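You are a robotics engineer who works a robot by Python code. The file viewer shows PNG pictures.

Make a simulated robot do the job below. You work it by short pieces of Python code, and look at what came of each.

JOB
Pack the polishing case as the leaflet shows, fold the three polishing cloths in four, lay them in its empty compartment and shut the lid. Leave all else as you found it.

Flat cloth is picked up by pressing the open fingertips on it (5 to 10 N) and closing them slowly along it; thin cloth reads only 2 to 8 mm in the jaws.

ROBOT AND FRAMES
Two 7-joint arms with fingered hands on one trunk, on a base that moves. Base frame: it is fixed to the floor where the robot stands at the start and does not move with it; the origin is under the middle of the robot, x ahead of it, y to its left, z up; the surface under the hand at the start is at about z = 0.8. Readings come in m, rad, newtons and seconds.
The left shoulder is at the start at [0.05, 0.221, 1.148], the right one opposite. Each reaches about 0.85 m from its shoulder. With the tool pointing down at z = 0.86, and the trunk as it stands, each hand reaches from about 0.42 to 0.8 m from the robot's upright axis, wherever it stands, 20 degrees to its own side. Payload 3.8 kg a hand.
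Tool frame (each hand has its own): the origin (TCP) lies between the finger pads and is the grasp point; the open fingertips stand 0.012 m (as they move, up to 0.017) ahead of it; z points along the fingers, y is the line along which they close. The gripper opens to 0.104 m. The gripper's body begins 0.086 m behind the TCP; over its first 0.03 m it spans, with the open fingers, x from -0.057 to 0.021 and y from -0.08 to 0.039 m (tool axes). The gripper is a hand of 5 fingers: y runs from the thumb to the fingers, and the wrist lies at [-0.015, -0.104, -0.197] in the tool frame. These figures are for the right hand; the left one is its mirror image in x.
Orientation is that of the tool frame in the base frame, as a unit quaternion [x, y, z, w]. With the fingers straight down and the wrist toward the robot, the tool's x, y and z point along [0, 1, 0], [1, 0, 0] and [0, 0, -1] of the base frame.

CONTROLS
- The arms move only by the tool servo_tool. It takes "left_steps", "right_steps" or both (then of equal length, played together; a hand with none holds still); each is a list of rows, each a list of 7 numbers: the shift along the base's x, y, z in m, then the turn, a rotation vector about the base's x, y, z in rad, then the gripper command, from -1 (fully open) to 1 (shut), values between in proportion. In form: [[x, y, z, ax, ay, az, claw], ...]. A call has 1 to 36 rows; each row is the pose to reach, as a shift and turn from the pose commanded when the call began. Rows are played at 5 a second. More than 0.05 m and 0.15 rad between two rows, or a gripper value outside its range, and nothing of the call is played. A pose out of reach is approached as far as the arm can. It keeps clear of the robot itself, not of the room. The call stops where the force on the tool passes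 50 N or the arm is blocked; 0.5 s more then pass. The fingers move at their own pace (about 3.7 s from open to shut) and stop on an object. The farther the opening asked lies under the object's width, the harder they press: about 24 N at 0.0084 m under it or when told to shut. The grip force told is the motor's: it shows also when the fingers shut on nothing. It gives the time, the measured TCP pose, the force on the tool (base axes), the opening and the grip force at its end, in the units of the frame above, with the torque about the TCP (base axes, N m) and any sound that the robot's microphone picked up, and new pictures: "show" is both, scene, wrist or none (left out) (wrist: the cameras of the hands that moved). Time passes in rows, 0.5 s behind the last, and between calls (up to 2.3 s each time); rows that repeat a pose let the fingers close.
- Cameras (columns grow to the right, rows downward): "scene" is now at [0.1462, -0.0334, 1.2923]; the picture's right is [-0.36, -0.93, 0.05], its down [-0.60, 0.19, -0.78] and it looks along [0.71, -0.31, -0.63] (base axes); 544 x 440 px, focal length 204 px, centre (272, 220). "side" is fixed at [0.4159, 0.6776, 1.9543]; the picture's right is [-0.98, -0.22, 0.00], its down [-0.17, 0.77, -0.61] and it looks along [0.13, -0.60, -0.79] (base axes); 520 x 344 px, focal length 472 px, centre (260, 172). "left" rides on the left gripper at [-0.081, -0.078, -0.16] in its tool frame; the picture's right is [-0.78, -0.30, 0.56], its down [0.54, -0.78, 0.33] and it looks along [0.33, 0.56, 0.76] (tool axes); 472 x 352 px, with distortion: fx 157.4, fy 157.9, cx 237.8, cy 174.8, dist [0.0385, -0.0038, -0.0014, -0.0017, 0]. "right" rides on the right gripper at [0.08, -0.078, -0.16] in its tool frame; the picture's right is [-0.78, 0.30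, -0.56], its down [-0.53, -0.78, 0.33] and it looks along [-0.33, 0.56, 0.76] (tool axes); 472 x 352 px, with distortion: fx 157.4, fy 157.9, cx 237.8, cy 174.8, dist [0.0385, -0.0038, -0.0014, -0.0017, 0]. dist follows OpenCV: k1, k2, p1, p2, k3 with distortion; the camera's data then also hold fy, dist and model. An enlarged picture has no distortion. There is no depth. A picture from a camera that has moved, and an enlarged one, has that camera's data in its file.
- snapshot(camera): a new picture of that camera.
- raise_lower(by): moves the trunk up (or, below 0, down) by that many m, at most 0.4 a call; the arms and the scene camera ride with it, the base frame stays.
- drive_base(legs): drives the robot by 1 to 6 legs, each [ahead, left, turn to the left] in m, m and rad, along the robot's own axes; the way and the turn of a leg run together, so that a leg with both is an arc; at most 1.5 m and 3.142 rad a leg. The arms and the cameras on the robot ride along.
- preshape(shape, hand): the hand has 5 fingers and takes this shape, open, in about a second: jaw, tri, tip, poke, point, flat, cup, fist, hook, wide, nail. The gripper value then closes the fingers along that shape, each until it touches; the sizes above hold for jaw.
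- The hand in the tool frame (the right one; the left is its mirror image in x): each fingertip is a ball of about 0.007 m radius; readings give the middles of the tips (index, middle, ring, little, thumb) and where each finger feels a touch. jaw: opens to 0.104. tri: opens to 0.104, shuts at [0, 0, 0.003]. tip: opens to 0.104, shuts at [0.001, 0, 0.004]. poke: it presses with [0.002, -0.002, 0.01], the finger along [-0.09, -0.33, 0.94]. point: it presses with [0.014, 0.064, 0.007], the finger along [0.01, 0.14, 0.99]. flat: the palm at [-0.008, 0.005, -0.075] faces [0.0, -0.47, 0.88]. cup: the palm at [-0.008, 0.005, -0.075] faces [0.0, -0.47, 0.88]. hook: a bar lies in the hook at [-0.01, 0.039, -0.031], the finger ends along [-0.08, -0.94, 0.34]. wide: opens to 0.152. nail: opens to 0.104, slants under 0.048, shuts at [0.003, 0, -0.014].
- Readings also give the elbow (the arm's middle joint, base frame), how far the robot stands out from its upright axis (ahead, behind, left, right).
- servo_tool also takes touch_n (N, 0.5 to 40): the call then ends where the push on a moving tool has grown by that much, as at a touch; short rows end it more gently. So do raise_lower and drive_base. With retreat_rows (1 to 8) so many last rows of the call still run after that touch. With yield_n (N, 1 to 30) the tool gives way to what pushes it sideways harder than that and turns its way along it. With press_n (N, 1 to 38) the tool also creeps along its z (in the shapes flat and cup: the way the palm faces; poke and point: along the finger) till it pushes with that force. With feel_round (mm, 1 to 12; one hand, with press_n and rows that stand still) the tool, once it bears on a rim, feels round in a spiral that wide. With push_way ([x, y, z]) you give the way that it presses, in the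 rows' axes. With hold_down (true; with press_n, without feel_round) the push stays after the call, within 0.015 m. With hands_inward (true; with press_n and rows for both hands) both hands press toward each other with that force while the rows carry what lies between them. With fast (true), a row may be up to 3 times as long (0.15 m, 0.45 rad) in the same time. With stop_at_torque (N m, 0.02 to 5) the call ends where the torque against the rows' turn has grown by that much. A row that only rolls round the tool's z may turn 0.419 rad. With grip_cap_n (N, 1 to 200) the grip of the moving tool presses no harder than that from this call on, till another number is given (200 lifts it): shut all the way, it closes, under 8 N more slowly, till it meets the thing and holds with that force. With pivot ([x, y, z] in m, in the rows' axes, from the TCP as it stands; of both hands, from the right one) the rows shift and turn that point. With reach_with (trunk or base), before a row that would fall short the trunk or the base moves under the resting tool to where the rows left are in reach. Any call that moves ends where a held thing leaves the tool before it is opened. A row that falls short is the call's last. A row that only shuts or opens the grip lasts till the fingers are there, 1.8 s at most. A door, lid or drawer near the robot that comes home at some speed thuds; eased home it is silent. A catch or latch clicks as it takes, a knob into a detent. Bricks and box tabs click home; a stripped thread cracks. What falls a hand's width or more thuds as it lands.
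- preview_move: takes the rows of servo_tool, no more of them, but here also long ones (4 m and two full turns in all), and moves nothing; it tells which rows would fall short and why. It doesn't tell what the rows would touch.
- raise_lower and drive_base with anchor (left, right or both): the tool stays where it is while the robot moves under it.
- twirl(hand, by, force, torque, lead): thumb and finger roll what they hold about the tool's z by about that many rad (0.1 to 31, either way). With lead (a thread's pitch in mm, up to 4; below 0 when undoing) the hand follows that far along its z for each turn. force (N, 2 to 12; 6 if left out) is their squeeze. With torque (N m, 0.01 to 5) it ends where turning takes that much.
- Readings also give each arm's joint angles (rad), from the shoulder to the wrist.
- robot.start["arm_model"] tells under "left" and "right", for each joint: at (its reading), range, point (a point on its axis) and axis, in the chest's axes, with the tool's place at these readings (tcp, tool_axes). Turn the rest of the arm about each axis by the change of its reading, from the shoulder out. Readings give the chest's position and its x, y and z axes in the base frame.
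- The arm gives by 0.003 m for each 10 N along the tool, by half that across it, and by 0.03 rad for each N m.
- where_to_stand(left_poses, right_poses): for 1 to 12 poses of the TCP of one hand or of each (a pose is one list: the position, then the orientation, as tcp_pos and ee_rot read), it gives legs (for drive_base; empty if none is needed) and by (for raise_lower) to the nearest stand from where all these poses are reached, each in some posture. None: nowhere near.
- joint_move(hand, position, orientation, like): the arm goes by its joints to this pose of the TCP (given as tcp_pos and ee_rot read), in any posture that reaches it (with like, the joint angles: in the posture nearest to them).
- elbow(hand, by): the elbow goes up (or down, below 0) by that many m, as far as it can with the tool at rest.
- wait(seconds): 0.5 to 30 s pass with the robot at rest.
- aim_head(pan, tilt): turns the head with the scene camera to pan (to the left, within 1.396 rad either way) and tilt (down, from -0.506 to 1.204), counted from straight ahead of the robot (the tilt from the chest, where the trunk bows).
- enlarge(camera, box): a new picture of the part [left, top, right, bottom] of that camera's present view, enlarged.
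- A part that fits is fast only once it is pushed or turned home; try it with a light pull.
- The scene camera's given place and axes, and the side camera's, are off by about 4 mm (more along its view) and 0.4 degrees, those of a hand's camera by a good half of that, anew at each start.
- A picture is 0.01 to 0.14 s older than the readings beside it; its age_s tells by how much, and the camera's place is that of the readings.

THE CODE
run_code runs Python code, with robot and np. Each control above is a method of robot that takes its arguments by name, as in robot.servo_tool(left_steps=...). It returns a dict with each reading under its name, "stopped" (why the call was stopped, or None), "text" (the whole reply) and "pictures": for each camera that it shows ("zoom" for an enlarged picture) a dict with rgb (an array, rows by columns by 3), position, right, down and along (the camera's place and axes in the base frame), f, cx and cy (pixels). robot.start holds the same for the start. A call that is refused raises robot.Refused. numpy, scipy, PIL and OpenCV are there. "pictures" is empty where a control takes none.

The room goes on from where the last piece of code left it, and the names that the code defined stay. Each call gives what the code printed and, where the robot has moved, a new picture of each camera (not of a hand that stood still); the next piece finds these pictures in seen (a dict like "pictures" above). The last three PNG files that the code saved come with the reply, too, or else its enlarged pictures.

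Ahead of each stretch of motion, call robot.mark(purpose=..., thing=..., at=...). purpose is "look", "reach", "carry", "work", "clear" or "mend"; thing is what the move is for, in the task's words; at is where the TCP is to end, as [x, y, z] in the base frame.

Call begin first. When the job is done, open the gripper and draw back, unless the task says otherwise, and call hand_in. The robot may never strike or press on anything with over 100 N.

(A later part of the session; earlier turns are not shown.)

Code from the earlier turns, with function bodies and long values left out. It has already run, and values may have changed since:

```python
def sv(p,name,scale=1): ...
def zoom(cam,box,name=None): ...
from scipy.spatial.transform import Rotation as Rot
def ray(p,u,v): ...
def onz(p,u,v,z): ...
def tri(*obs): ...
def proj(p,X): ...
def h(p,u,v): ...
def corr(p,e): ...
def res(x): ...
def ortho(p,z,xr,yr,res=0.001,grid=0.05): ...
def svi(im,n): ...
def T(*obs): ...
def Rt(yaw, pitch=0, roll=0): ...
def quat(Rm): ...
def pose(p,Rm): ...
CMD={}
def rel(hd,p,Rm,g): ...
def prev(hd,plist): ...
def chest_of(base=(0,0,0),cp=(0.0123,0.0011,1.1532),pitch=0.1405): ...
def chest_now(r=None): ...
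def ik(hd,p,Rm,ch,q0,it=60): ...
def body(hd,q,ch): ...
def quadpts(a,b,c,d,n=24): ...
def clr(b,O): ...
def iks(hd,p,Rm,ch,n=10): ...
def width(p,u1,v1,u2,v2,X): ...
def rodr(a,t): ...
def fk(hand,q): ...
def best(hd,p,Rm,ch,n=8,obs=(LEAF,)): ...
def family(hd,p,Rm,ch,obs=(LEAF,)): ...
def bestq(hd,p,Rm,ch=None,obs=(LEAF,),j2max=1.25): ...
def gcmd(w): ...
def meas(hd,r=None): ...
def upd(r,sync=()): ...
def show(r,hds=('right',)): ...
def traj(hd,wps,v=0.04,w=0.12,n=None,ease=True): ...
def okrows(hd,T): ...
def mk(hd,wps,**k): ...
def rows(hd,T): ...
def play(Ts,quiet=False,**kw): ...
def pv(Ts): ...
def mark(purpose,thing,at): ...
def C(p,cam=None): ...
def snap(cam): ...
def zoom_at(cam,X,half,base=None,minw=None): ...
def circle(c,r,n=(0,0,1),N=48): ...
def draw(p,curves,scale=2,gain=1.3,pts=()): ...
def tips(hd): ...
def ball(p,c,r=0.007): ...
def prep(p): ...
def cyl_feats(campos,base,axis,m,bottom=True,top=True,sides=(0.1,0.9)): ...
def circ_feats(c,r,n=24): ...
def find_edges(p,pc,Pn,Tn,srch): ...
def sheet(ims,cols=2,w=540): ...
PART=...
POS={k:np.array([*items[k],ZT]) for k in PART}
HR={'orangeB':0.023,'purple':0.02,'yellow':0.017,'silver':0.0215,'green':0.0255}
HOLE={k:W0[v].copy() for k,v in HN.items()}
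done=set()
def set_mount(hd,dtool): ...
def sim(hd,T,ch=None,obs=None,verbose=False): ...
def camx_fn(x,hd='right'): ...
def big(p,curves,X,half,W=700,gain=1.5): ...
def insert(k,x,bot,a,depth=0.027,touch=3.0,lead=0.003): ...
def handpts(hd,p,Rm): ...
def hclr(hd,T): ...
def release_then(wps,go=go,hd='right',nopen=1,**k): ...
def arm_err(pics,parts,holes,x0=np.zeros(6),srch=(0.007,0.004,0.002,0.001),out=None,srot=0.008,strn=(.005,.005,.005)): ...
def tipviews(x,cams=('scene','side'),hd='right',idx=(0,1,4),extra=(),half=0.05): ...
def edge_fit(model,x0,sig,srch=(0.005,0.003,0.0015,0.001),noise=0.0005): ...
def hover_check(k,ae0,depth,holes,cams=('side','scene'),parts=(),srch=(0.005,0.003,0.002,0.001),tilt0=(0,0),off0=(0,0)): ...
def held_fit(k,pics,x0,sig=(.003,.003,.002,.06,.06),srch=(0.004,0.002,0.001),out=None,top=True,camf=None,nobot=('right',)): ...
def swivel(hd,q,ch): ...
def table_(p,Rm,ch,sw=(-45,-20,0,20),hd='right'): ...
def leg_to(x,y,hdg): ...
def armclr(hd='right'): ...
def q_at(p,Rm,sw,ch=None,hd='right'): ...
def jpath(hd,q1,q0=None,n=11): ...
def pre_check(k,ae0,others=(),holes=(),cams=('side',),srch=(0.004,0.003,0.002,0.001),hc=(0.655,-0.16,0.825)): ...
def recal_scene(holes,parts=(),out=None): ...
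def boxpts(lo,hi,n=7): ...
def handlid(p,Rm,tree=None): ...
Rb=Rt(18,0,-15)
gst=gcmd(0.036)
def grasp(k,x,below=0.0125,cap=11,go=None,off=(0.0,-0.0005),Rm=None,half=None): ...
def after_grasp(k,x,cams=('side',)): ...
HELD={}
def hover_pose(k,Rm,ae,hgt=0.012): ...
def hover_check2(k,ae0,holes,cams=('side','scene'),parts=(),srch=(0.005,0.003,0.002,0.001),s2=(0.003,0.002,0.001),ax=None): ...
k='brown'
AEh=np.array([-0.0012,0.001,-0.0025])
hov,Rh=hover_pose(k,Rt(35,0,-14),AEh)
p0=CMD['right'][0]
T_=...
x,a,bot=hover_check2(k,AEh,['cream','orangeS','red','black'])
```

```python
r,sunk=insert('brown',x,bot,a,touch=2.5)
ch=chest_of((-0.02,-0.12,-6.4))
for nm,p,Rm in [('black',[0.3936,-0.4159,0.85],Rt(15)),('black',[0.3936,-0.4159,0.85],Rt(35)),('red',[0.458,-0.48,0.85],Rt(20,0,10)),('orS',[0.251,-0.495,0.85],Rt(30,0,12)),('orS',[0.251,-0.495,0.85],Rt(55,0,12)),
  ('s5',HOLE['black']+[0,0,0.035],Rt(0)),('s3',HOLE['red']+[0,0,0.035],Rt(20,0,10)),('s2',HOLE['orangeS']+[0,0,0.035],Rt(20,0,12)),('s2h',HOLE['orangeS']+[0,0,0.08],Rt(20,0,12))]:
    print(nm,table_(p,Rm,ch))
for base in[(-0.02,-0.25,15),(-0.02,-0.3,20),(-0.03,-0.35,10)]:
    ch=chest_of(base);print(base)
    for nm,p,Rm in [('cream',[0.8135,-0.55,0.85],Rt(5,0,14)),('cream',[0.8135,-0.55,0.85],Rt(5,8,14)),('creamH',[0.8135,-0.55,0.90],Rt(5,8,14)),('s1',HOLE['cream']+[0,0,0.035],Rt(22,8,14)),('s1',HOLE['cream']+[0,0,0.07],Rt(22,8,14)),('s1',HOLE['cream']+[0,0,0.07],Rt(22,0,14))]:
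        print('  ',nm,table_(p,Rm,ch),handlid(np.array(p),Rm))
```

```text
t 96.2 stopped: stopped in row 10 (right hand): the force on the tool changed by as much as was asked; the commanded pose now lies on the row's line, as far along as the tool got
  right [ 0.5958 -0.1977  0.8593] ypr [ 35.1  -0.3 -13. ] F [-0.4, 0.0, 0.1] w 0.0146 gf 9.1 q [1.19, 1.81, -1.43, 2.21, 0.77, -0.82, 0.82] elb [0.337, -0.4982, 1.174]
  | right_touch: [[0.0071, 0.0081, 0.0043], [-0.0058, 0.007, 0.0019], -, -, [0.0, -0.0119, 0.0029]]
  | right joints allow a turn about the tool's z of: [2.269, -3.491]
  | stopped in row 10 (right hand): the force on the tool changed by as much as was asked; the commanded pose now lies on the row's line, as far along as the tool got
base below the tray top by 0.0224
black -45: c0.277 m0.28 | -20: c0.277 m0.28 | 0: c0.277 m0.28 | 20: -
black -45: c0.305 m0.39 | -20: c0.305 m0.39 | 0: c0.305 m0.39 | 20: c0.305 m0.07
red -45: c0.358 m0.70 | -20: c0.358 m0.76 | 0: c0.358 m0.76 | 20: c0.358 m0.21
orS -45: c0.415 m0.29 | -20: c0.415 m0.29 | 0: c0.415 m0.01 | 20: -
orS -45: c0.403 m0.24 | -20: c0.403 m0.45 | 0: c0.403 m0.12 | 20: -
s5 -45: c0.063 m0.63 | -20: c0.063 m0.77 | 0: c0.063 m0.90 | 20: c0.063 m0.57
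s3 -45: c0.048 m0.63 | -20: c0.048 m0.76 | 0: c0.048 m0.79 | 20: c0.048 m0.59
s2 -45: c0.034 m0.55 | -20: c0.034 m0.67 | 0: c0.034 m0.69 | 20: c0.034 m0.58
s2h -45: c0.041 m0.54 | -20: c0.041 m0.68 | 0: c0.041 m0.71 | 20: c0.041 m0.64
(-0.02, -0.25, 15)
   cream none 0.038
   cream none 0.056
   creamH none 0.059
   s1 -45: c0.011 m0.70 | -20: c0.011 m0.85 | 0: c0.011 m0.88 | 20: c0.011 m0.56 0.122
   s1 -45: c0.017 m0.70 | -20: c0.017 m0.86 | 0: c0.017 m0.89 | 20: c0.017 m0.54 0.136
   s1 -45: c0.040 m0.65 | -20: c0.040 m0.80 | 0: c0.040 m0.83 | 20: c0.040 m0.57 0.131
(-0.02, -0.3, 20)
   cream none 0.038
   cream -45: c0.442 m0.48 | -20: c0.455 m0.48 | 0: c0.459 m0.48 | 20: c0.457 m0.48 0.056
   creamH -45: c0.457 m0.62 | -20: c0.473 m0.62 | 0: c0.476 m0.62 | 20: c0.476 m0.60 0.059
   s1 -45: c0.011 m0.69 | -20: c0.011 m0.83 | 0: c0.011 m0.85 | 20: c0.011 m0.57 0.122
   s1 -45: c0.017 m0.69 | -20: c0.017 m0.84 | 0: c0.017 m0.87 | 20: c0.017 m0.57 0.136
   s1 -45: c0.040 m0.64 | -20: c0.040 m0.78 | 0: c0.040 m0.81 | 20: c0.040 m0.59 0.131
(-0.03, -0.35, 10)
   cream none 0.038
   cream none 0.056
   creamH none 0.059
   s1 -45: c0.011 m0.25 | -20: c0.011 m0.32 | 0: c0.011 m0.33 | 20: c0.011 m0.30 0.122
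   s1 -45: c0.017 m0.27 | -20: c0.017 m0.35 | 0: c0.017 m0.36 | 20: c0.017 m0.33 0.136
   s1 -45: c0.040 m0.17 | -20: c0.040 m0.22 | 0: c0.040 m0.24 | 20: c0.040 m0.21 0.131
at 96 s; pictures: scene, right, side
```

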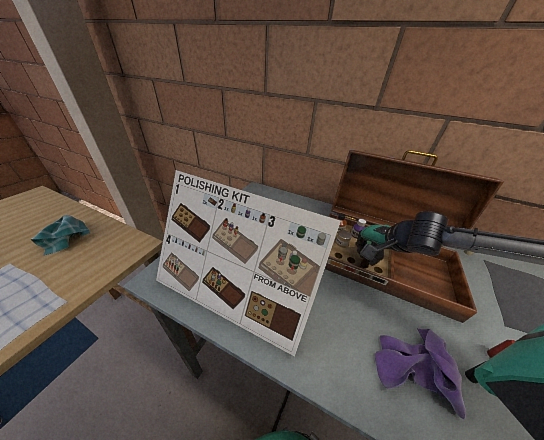

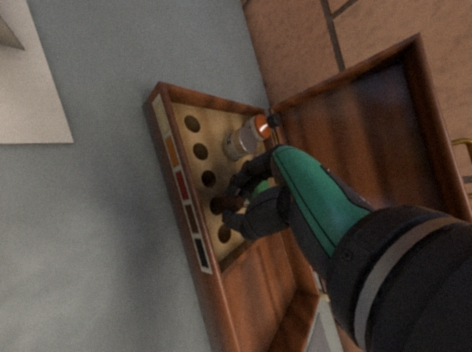

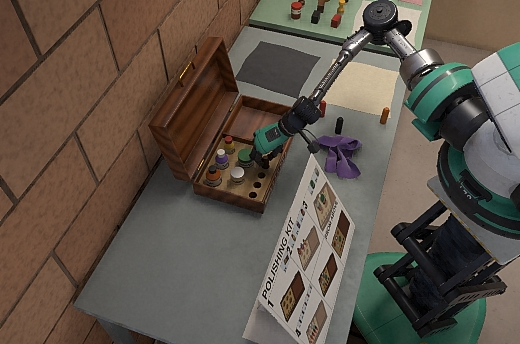

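```python
done.add('brown'); POS['brown']=HOLE['brown']-[0,0,0.0235]
p0,Rc,_=CMD['right']; g28=gcmd(0.028)
T_=release_then([(p0+[0,0,0.04],Rc,g28),([0.605,-0.16,0.935],Rt(62,0,6),gst)],go=g28)
print(hclr('right',T_),pv({'right':T_}))
mark('clear','brown stick',[0.605,-0.16,0.935])
r=play({'right':T_}); print(armclr())
mark('reach','red stick (base turned back)',[0.458,-0.48,0.85])
lg=leg_to(-0.02,-0.12,-6.4); print(lg)
r=upd(robot.drive_base(legs=[lg]),sync=('left','right')); show(r,('right','left')); print(r['robot x, y, heading'],r['chest position'],armclr())
```

```text
{'leaf': 0.041, 'lid': 0.134} every row is in reach
t 99.3 stopped: None
  right [ 0.6047 -0.1604  0.9342] ypr [62.1  0.2  6.1] F [-0.3, 0.0, 0.0] w 0.0354 gf 0.0 q [1.3, 1.76, -1.27, 1.88, 1.92, -0.86, -0.34] elb [0.348, -0.491, 1.1681]
  | right joints allow a turn about the tool's z of: [3.142, -2.618]
swivel 7 leaf 0.113 lid 0.128
[-0.012419235940334105, 0.003702179070466052, -0.8187010721276371]
t 102.0 stopped: None
  right [ 0.3686 -0.5932  0.9346] ypr [15.1  0.2  6.1] F [0.0, 0.1, -0.2] w 0.0356 gf 0.1 q [1.3, 1.76, -1.27, 1.88, 1.92, -0.86, -0.34] elb [-0.0491, -0.6321, 1.1681]
  left [0.3975 0.2563 1.1995] ypr [ 13.3 -24.9   0.2] F [0.3, 0.1, -0.4] w 0.1037 gf 0.1 q [2.0, 1.94, -1.05, 2.4, 1.33, -1.4, 0.75] elb [0.0049, 0.3842, 1.14]
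[-0.0159, -0.1168, -0.116] [-0.0083, -0.1197, 1.1549] swivel 7 leaf 0.460 lid 0.372
at 102 s; pictures: scene, right, left, side
```

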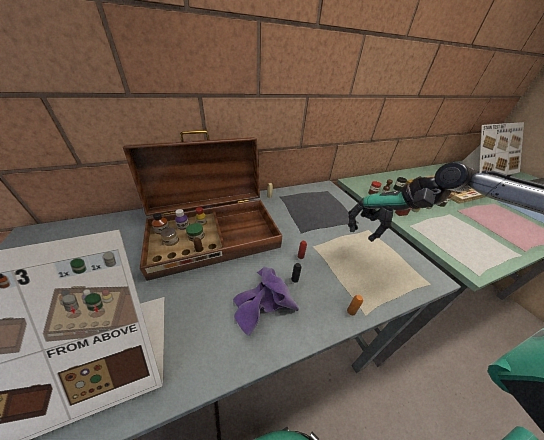

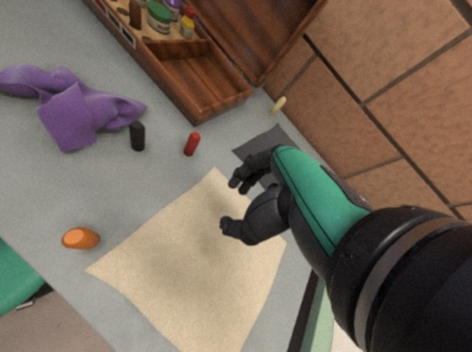

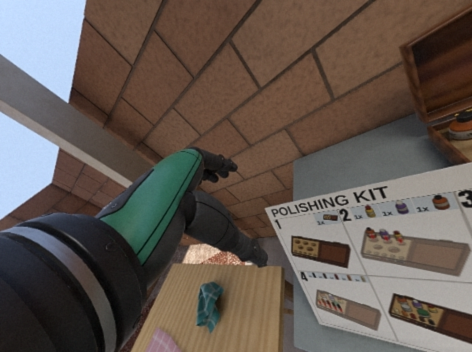

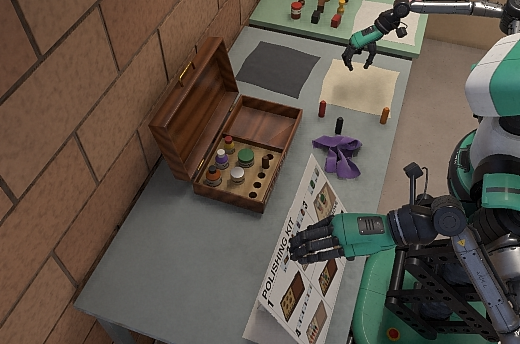

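```python
recal_scene(['cream','orangeS','red','black'],parts=['red','black','orangeS'])
br=snap('right'); p1=zoom_at('right',[0.42,-0.45,0.83],0.08,br); p2=zoom_at('right',POS['orangeS']+[0,0,0.03],0.05,br)
x,q,sd=arm_err([p1,p2],['red','black','orangeS'],[],x0=np.r_[-0.002,-0.001,-0.003,0,0,0]); print(x,q,sd)
AEn=x[:3].copy(); k='red'; Rs=Rt(20,0,10); tgt=POS[k]+[0,0,PART[k]['h']-0.009]-AEn
T_=mk('right',[(tgt+[-0.012,-0.015,0.055],Rs,gst),(tgt+[0,0,0.035],Rs,gst)])
mark('reach','red stick',tgt)
print(pv({'right':T_}))
r=play({'right':T_})
x=pre_check(k,AEn,others=['black'],cams=('side','scene'))
```

```text
scene cam [ 0.0028  0.0006  0.0007 -0.0004  0.0036 -0.0004] [(96, 96), (100, 104), (101, 104), (51, 52)]
[-0.0018 -0.0023 -0.0023  0.0005 -0.0082  0.0004] [(98, 104), (52, 52)] [0.0003 0.0002 0.0003 0.0015 0.0017 0.0006]
every row is in reach
t 103.5 stopped: None
  right [ 0.4603 -0.4769  0.8865] ypr [20.   0.1 10.2] F [-0.5, 0.0, -0.1] w 0.0356 gf 0.0 q [1.24, 1.35, -1.24, 1.78, 1.66, -0.83, -0.08] elb [0.0599, -0.6298, 1.1161]
  | right joints allow a turn about the tool's z of: [3.142, -2.618]
arm err [-0.0016 -0.0012 -0.0032  0.0007 -0.0091 -0.0047] [(47, 52), (48, 50)] sd [0.0001 0.0001 0.0003 0.0019 0.0018 0.0013]
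at 104 s; pictures: scene, right, side, a.png, b.png
```

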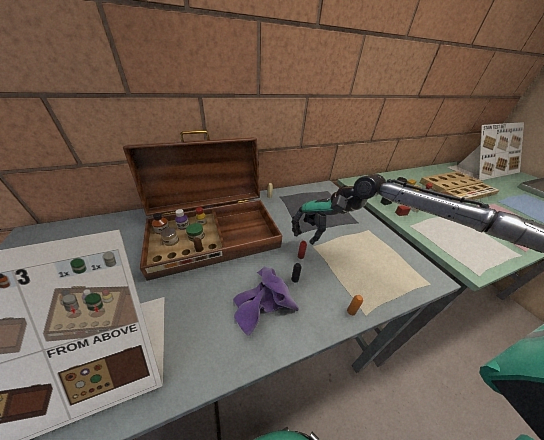

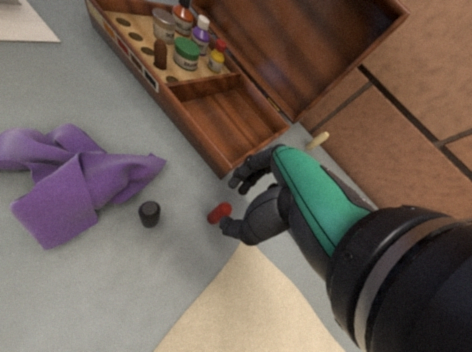

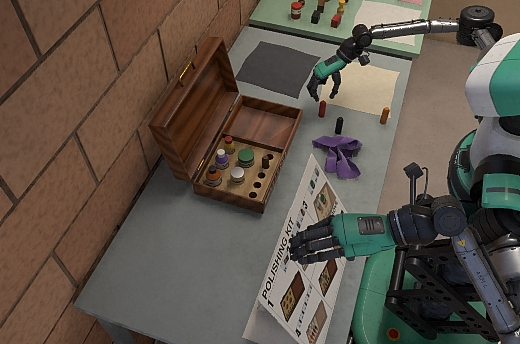

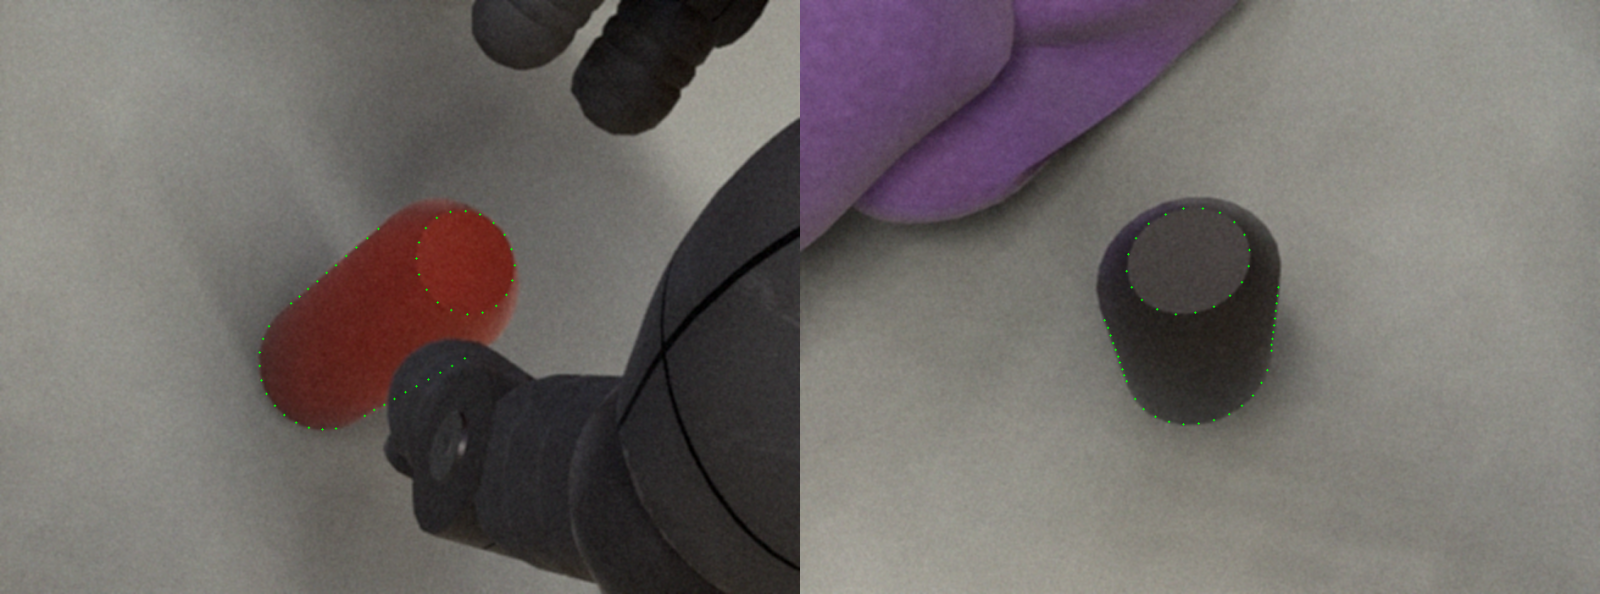

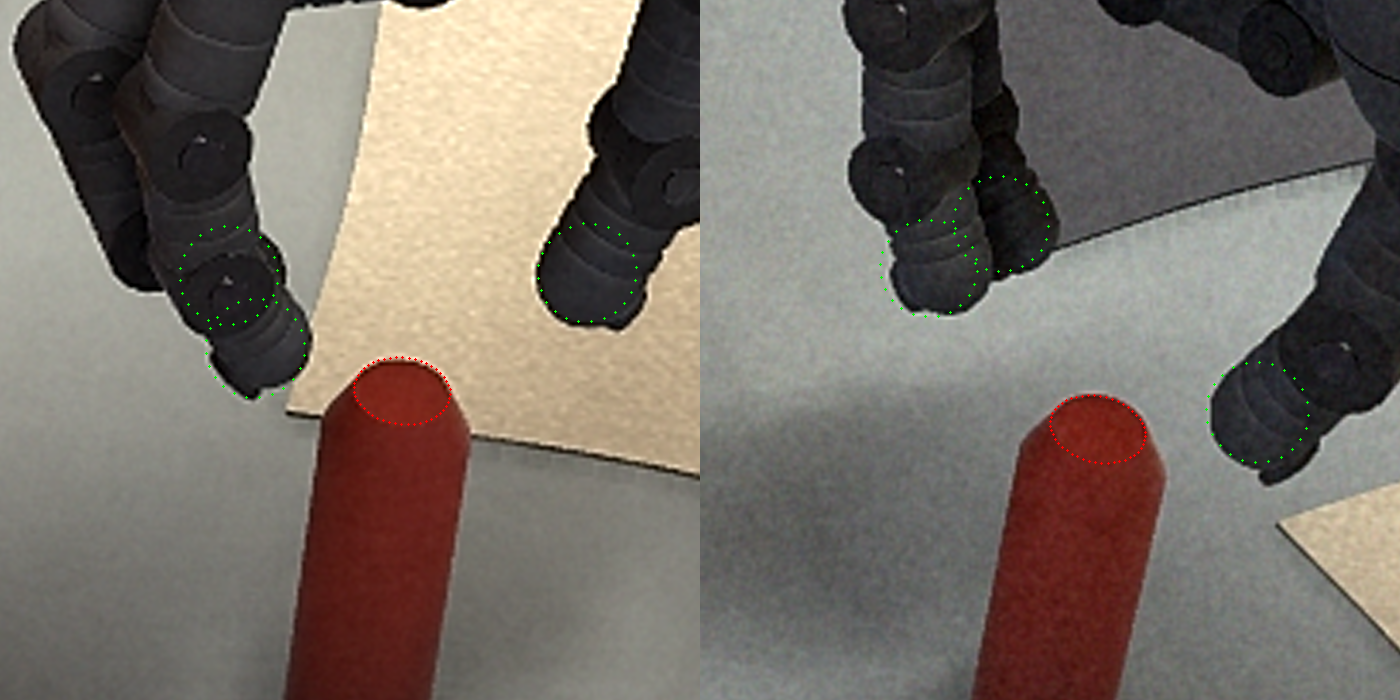

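```python
def stick_carry(k,x,Rh0,AEh,mid,name,cams=('side','scene')):
    r=grasp(k,x,below=0.013,off=(0,-0.001)); after_grasp(k,x,cams=cams)
    if not(0.009<r['right_grip_width']<0.022) or r['right_touch'][4] is None: print('GRASP?'); return None
    hov,Rh=hover_pose(k,Rh0,AEh); p0,Rc,_=CMD['right']
    T=mk('right',[(p0+[0.002,0.002,0.065],Rc,1)]+[(m,Rh if Rm is None else Rm,1) for m,Rm in mid]+[(hov+[0,-0.003,0.04],Rh,1),(hov,Rh,1)])
    hc=hclr('right',T); t=pv({'right':T}); print(hc,t)
    if hc['leaf']<0.022 or not t.startswith('every'): print('NOT MOVED'); return None
    mark('carry',name,HOLE[k]+[0,0,0.035])
    r=play({'right':T}); print(armclr()); return r
AEh=np.array([-0.0015,0.0,-0.003])
r=stick_carry('red',x,Rt(22,0,10),AEh,[([0.545,-0.31,0.95],None)],'red stick')
if r: x,a,bot=hover_check2('red',AEh,['cream','orangeS'],parts=['silver','brown'])
```

```text
t 106.3 stopped: None
  right [ 0.4609 -0.4787  0.8533] ypr [19.9 -0.  10.1] F [-0.1, -0.1, 0.0] w 0.0173 gf 8.5 q [1.18, 1.32, -1.26, 1.75, 1.66, -0.76, -0.11] elb [0.063, -0.629, 1.1079]
  | right_touch: [[0.006, 0.0103, 0.0026], [-0.006, 0.0085, 0.004], -, -, [0.0012, -0.0103, 0.0032]]
  | right joints allow a turn about the tool's z of: [3.142, -2.618]
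[[0.0075, 0.0146, 0.0037], [-0.0079, 0.0138, 0.0029]] [0.0007, -0.0166, 0.0022]
moved [ 0.0006  0.0008 -0.    ] tilt [1.3 1.4] [(47, 52), (47, 52), (30, 32)] {'top': array([ 0.0027, -0.0001, -0.0082]), 'axis': array([ 0.1902,  0.0307, -0.9813])}
{'leaf': 0.057, 'lid': 0.141} every row is in reach
t 109.7 stopped: None
  right [ 0.5989 -0.1601  0.8965] ypr [21.9 -1.7 10.8] F [-0.4, -0.1, -0.3] w 0.0157 gf 10.6 q [1.44, 0.4, -1.38, 1.34, 1.18, -0.92, 0.51] elb [0.2648, -0.463, 1.082]
  | right_touch: [[0.0063, 0.0098, 0.003], [-0.0066, 0.0093, 0.0044], -, -, [0.0011, -0.01, 0.0027]]
  | right joints allow a turn about the tool's z of: [1.745, -1.047]
swivel -13 leaf 0.057 lid 0.136
arm err [-0.0012  0.0004 -0.0016  0.0076 -0.0003 -0.0053] [(87, 124)]
top in tool [ 0.0021 -0.0001 -0.0071] tilt deg [ 0.6 -1.4] [(20, 36), (47, 52), (25, 32)] sd [0.0001 0.0001 0.0002 0.003  0.0029] 
bottom - hole [-0.0002  0.0018  0.0121]
at 110 s; pictures: scene, right, side, c.png, a.png, b.png
```

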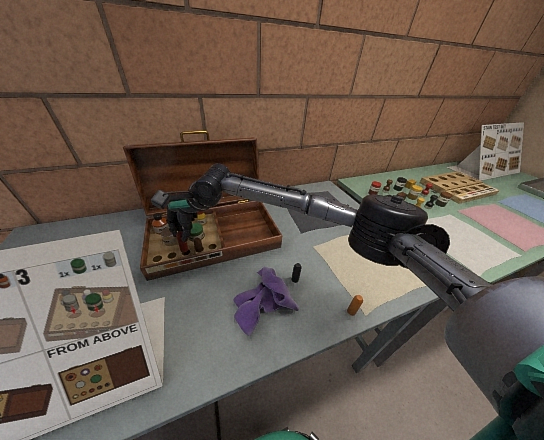

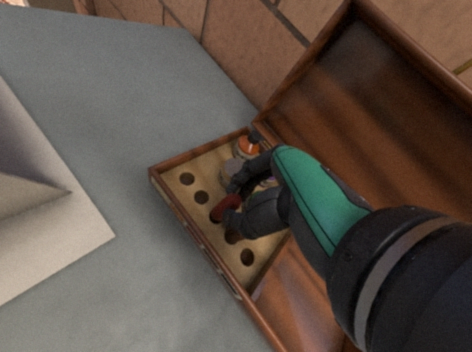

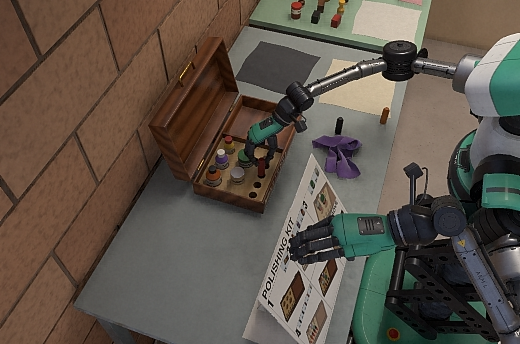

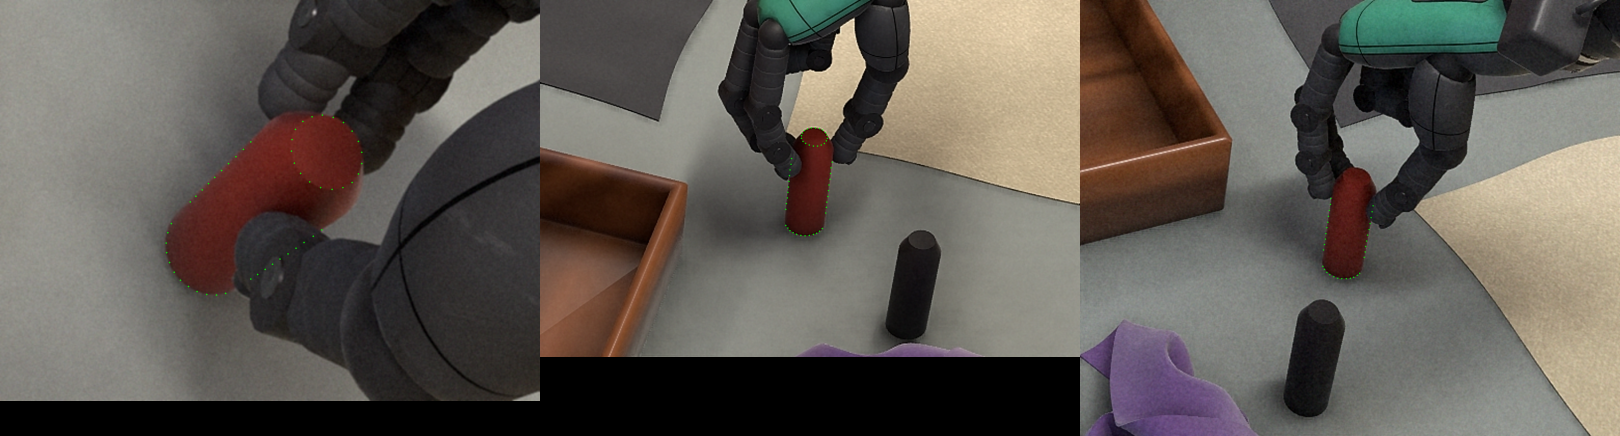

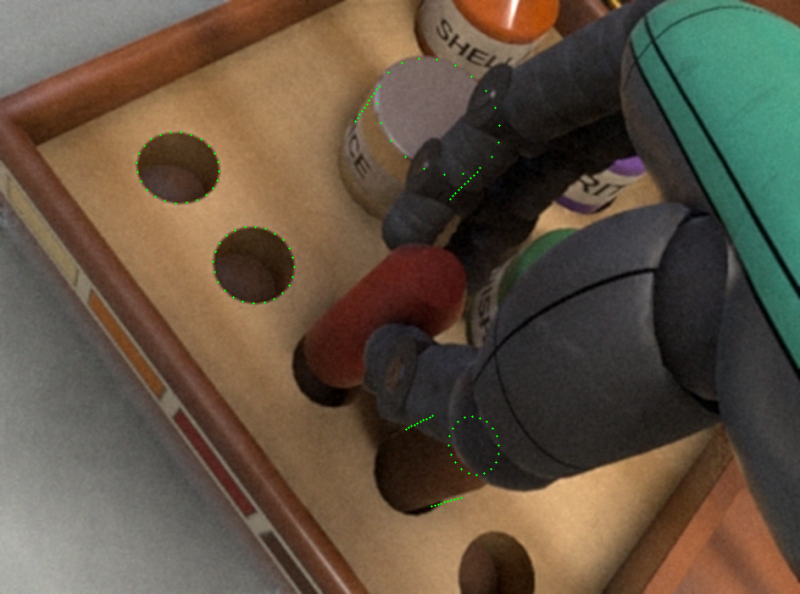

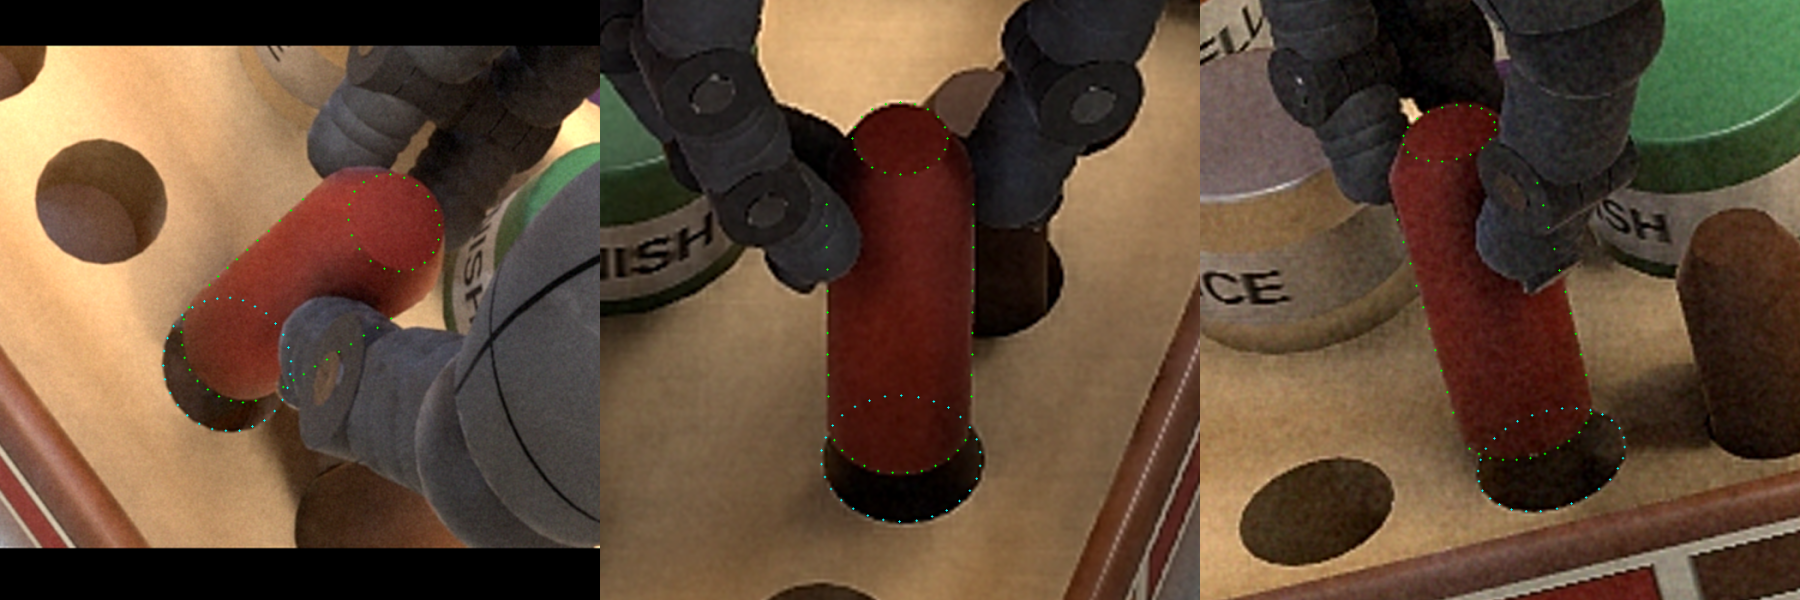

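```python
def next_stick(prev_,k,Rs,AEn,mid,name,**kw):
    done.add(prev_); POS[prev_]=HOLE[prev_]-[0,0,0.0235]
    tgt=POS[k]+[0,0,PART[k]['h']-0.009]-AEn; p0,Rc,_=CMD['right']
    T=release_then([(p0+[0,0,0.04],Rc,g28)]+[(m,Rm,gst) for m,Rm in mid]+[(tgt+[0,0,0.035],Rs,gst)],go=g28)
    hc=hclr('right',T); t=pv({'right':T+[(tgt,Rs,gst)]}); print(hc,t)
    if hc['leaf']<0.022 or not t.startswith('every'): print('NOT MOVED'); return None
    mark('reach',name,tgt); r=play({'right':T})
    return pre_check(k,AEn,cams=('side','scene'),**kw)
r,sunk=insert('red',x,bot,a,touch=2.5)
if sunk>0.02:
    x=next_stick('red','orangeS',Rt(45,0,12),np.array([-0.002,-0.002,-0.003]),[([0.46,-0.31,0.93],Rt(32,0,12)),([0.275,-0.47,0.915],Rt(45,0,12))],'orange stick (after letting go of the red one)')
```

```text
t 112.5 stopped: stopped in row 10 (right hand): the force on the tool changed by as much as was asked; the commanded pose now lies on the row's line, as far along as the tool got
  right [ 0.5986 -0.1603  0.8615] ypr [22.1 -1.8  9.5] F [-0.3, 0.1, 0.7] w 0.0157 gf 10.8 q [1.41, 0.39, -1.42, 1.32, 1.13, -0.86, 0.53] elb [0.2639, -0.4589, 1.0709]
  | right_touch: [[0.0055, 0.01, 0.0028], [-0.0059, 0.0089, 0.0041], -, -, [-0.0007, -0.0096, 0.0033]]
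  | right joints allow a turn about the tool's z of: [1.745, -1.047]
  | stopped in row 10 (right hand): the force on the tool changed by as much as was asked; the commanded pose now lies on the row's line, as far along as the tool got
base below the tray top by 0.0229
{'leaf': 0.049, 'lid': 0.134} every row is in reach
t 117.4 stopped: None
  right [ 0.2524 -0.4934  0.8867] ypr [44.8  0.1 12.2] F [-0.3, 0.0, -0.2] w 0.0343 gf 0.0 q [1.19, 1.94, -1.39, 2.16, 2.24, -0.9, -0.93] elb [-0.091, -0.618, 1.191]
  | right joints allow a turn about the tool's z of: [0.873, -2.793]
arm err [-0.0023 -0.0028 -0.0041 -0.0016 -0.0047 -0.    ] [(47, 51)] sd [0.0005 0.0002 0.0011 0.0026 0.0033 0.005 ]
at 117 s; pictures: scene, right, side, a.png, b.png
```

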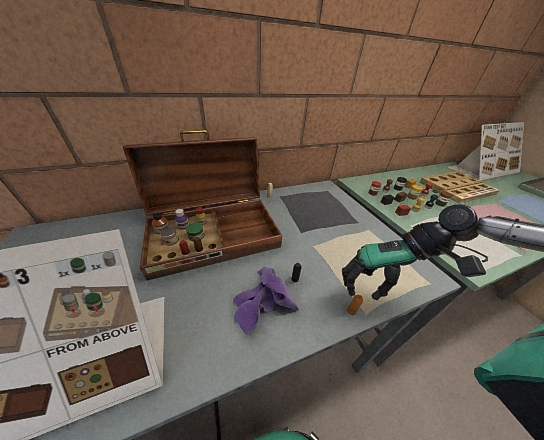

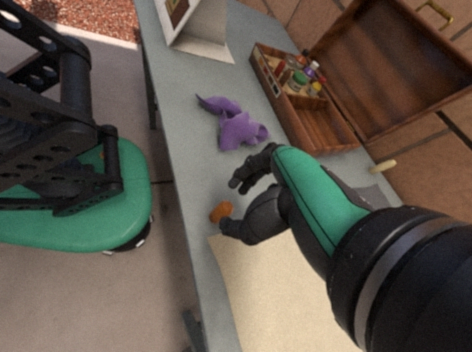

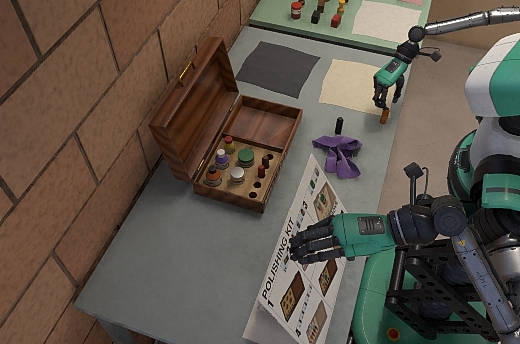

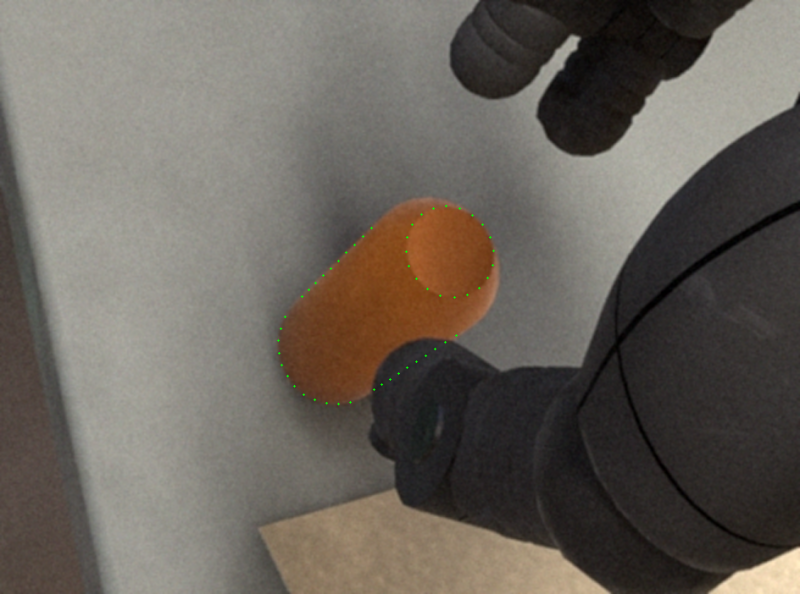

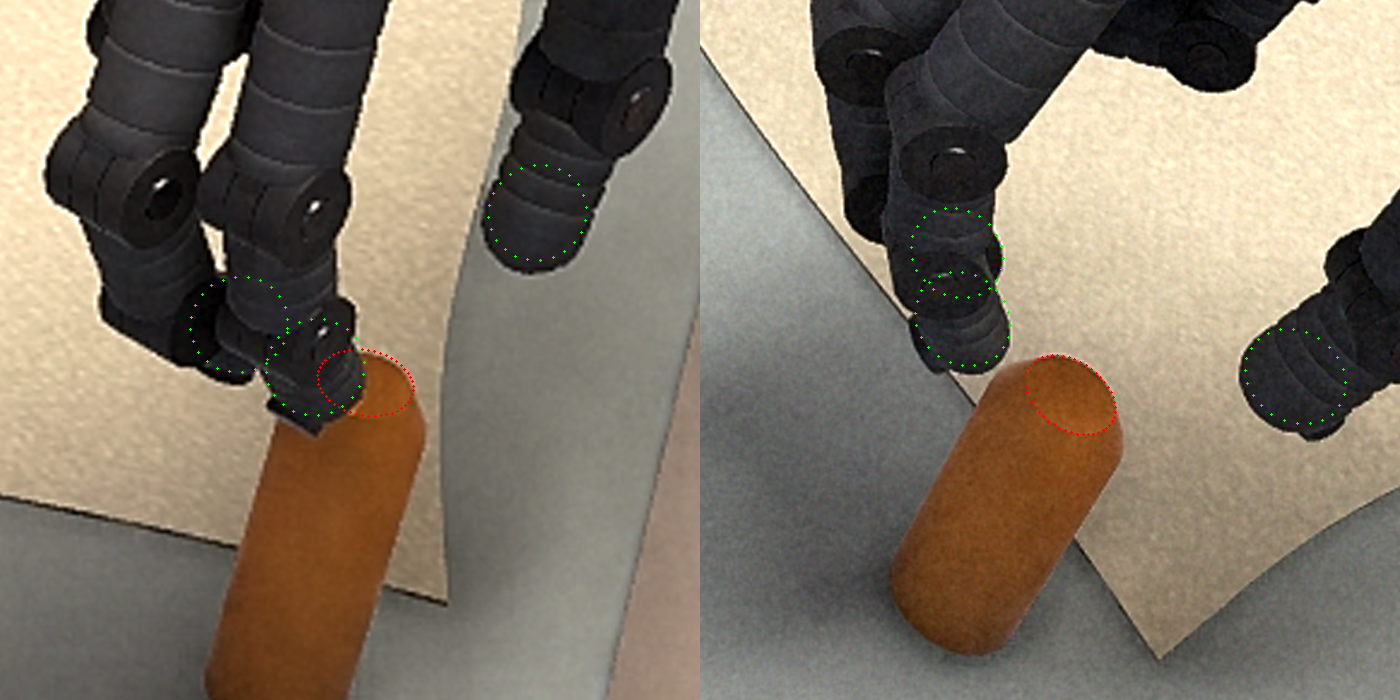

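```python
x[2]-=0.0008
AEh=np.array([-0.0012,0.0004,-0.002])
r=stick_carry('orangeS',x,Rt(20,0,13),AEh,[([0.42,-0.345,0.955],Rt(30,0,13)),([0.575,-0.19,0.95],None)],'orange stick')
if r: x,a,bot=hover_check2('orangeS',AEh,['cream'],parts=['silver','brown','orangeB'])
```

```text
t 120.3 stopped: None
  right [ 0.2543 -0.4926  0.8544] ypr [44.8  0.1 12.2] F [-0.3, -0.2, -0.2] w 0.0151 gf 11.0 q [1.16, 1.88, -1.45, 2.13, 2.22, -0.82, -0.98] elb [-0.078, -0.6228, 1.1838]
  | right_touch: [[0.0062, 0.0097, 0.0028], [-0.0056, 0.0108, 0.0034], -, -, [-0.0002, -0.0098, 0.0025]]
  | right joints allow a turn about the tool's z of: [0.524, -2.793]
[[0.009, 0.0149, 0.0042], [-0.0087, 0.0141, 0.0035]] [0.0003, -0.0154, 0.0018]
moved [0.001  0.0007 0.0002] tilt [2.  0.9] [(44, 50), (41, 50), (29, 31)] {'top': array([ 0.0027,  0.0006, -0.0086]), 'axis': array([ 0.1972,  0.0334, -0.9798])}
{'leaf': 0.035, 'lid': 0.14} every row is in reach
t 124.6 stopped: None
  right [ 0.6021 -0.1226  0.8946] ypr [19.9 -1.7 11.4] F [-0.3, 0.0, -0.4] w 0.0151 gf 11.1 q [1.41, 0.3, -1.32, 1.28, 1.07, -0.96, 0.6] elb [0.274, -0.4331, 1.0699]
  | right_touch: [[0.0049, 0.0108, 0.003], [-0.007, 0.0094, 0.004], -, -, [0.0001, -0.0099, 0.0032]]
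  | right joints allow a turn about the tool's z of: [1.571, -1.047]
swivel -17 leaf 0.035 lid 0.137
arm err [-0.0025  0.0005 -0.0019  0.0091 -0.0095 -0.0102] [(85, 112)]
top in tool [ 0.0008  0.0004 -0.0083] tilt deg [-0.8 -1.6] [(33, 38), (49, 52), (21, 32)] sd [0.0001 0.0001 0.0001 0.0028 0.0026] 
bottom - hole [-0.0001  0.0005  0.0107]
at 125 s; pictures: scene, right, side, c.png, a.png, b.png
```

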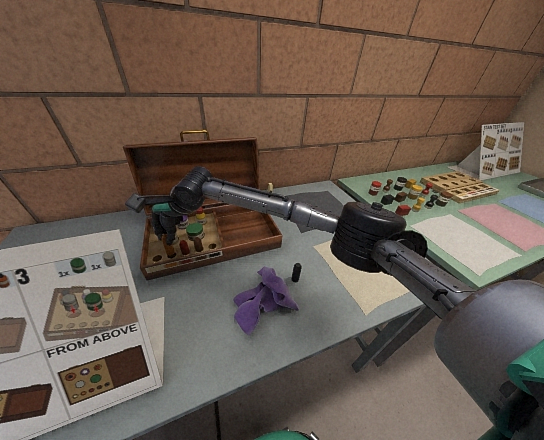

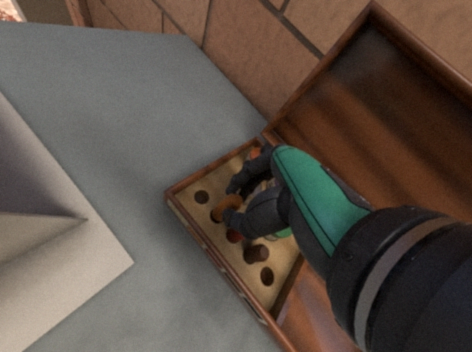

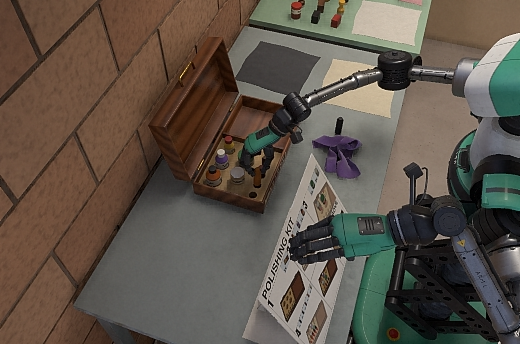

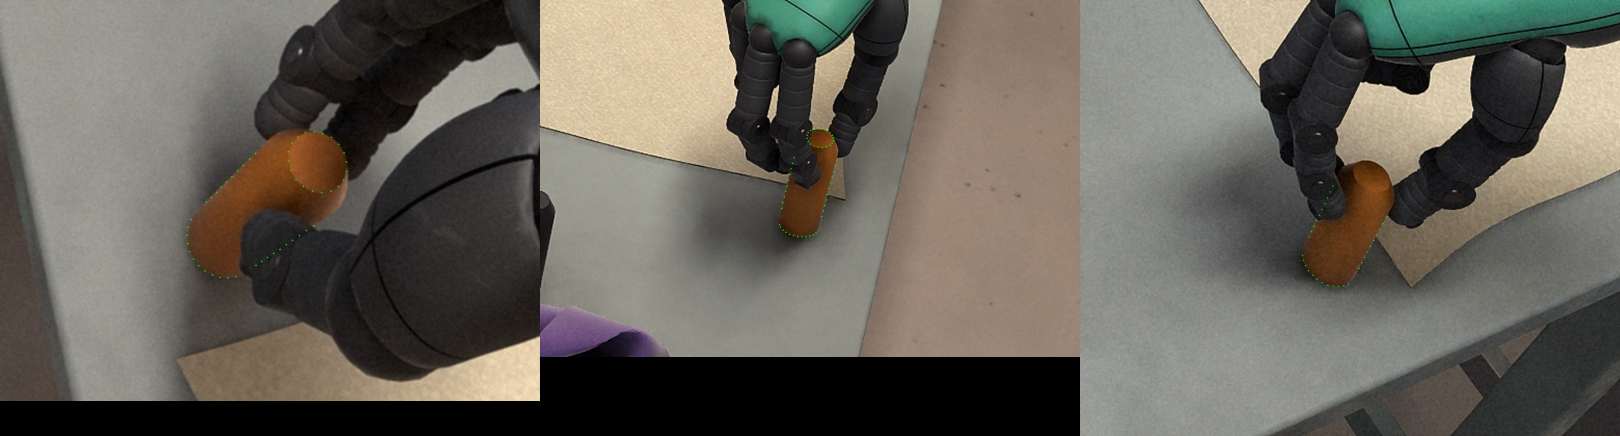

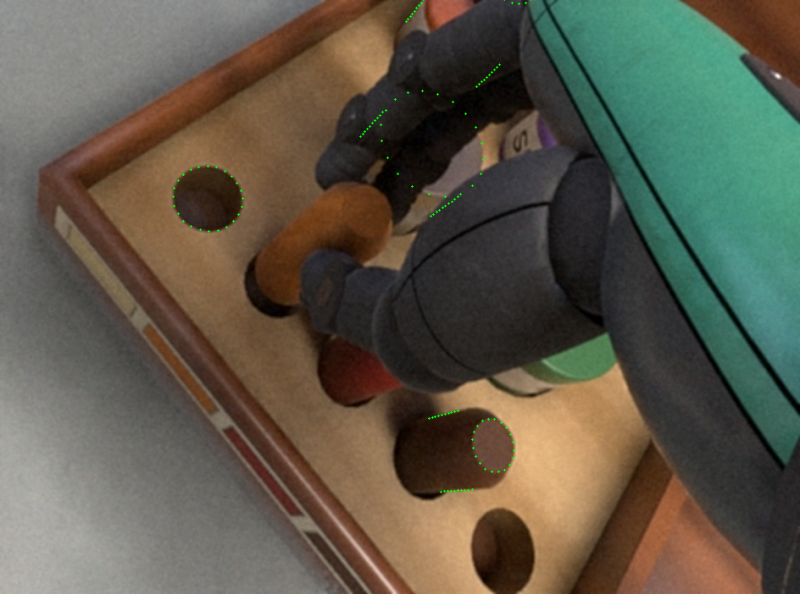

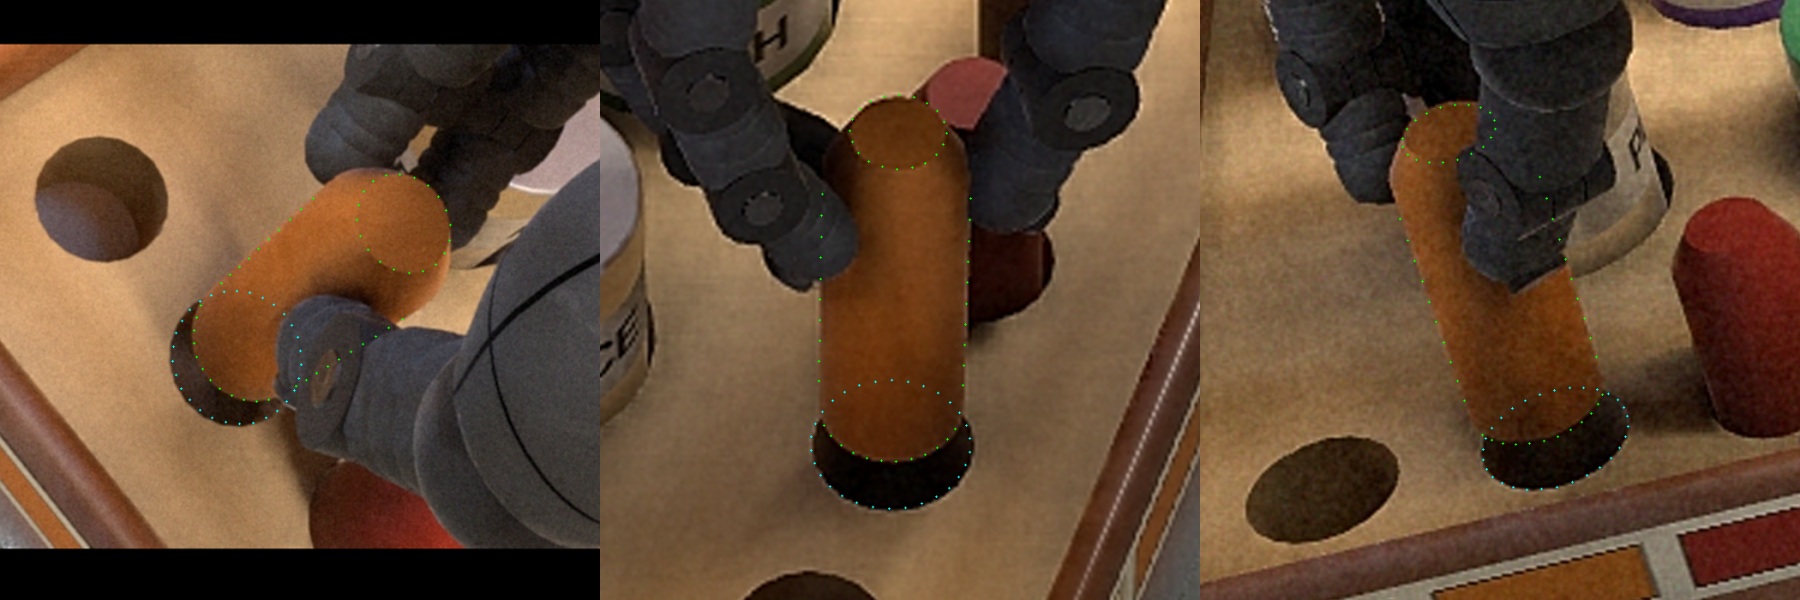

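```python
r,sunk=insert('orangeS',x,bot,a*[0.7,0.6,1],touch=2.5)
if sunk>0.02:
    x=next_stick('orangeS','black',Rt(25,0,4),np.array([-0.002,-0.0018,-0.0035]),[([0.52,-0.26,0.925],Rt(22,0,9)),([0.408,-0.398,0.91],Rt(25,0,4))],'black stick (after letting go of the orange one)')
```

```text
t 127.4 stopped: stopped in row 10 (right hand): the force on the tool changed by as much as was asked; the commanded pose now lies on the row's line, as far along as the tool got
  right [ 0.6028 -0.1228  0.8611] ypr [19.8 -1.2 10.9] F [-0.4, 0.0, 0.9] w 0.0154 gf 11.0 q [1.37, 0.28, -1.36, 1.24, 1.05, -0.9, 0.59] elb [0.2722, -0.427, 1.06]
  | right_touch: [[0.0052, 0.0096, 0.0027], [-0.0067, 0.0086, 0.0042], -, -, [0.0, -0.0105, 0.0042]]
  | right joints allow a turn about the tool's z of: [1.396, -1.047]
  | stopped in row 10 (right hand): the force on the tool changed by as much as was asked; the commanded pose now lies on the row's line, as far along as the tool got
base below the tray top by 0.0228
{'leaf': 0.031, 'lid': 0.133} every row is in reach
t 131.5 stopped: None
  right [ 0.3955 -0.414   0.8879] ypr [25.2 -0.1  3.7] F [-0.1, 0.0, -0.4] w 0.0346 gf 0.1 q [1.16, 1.48, -1.22, 2.17, 1.38, -0.79, 0.18] elb [0.024, -0.636, 1.13]
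  | right joints allow a turn about the tool's z of: [2.618, -3.142]
arm err [-0.0011 -0.0012 -0.0038  0.0027 -0.0036  0.    ] [(52, 52)] sd [0.0006 0.0002 0.0009 0.0024 0.0034 0.005 ]
at 132 s; pictures: scene, right, side, a.png, b.png
```

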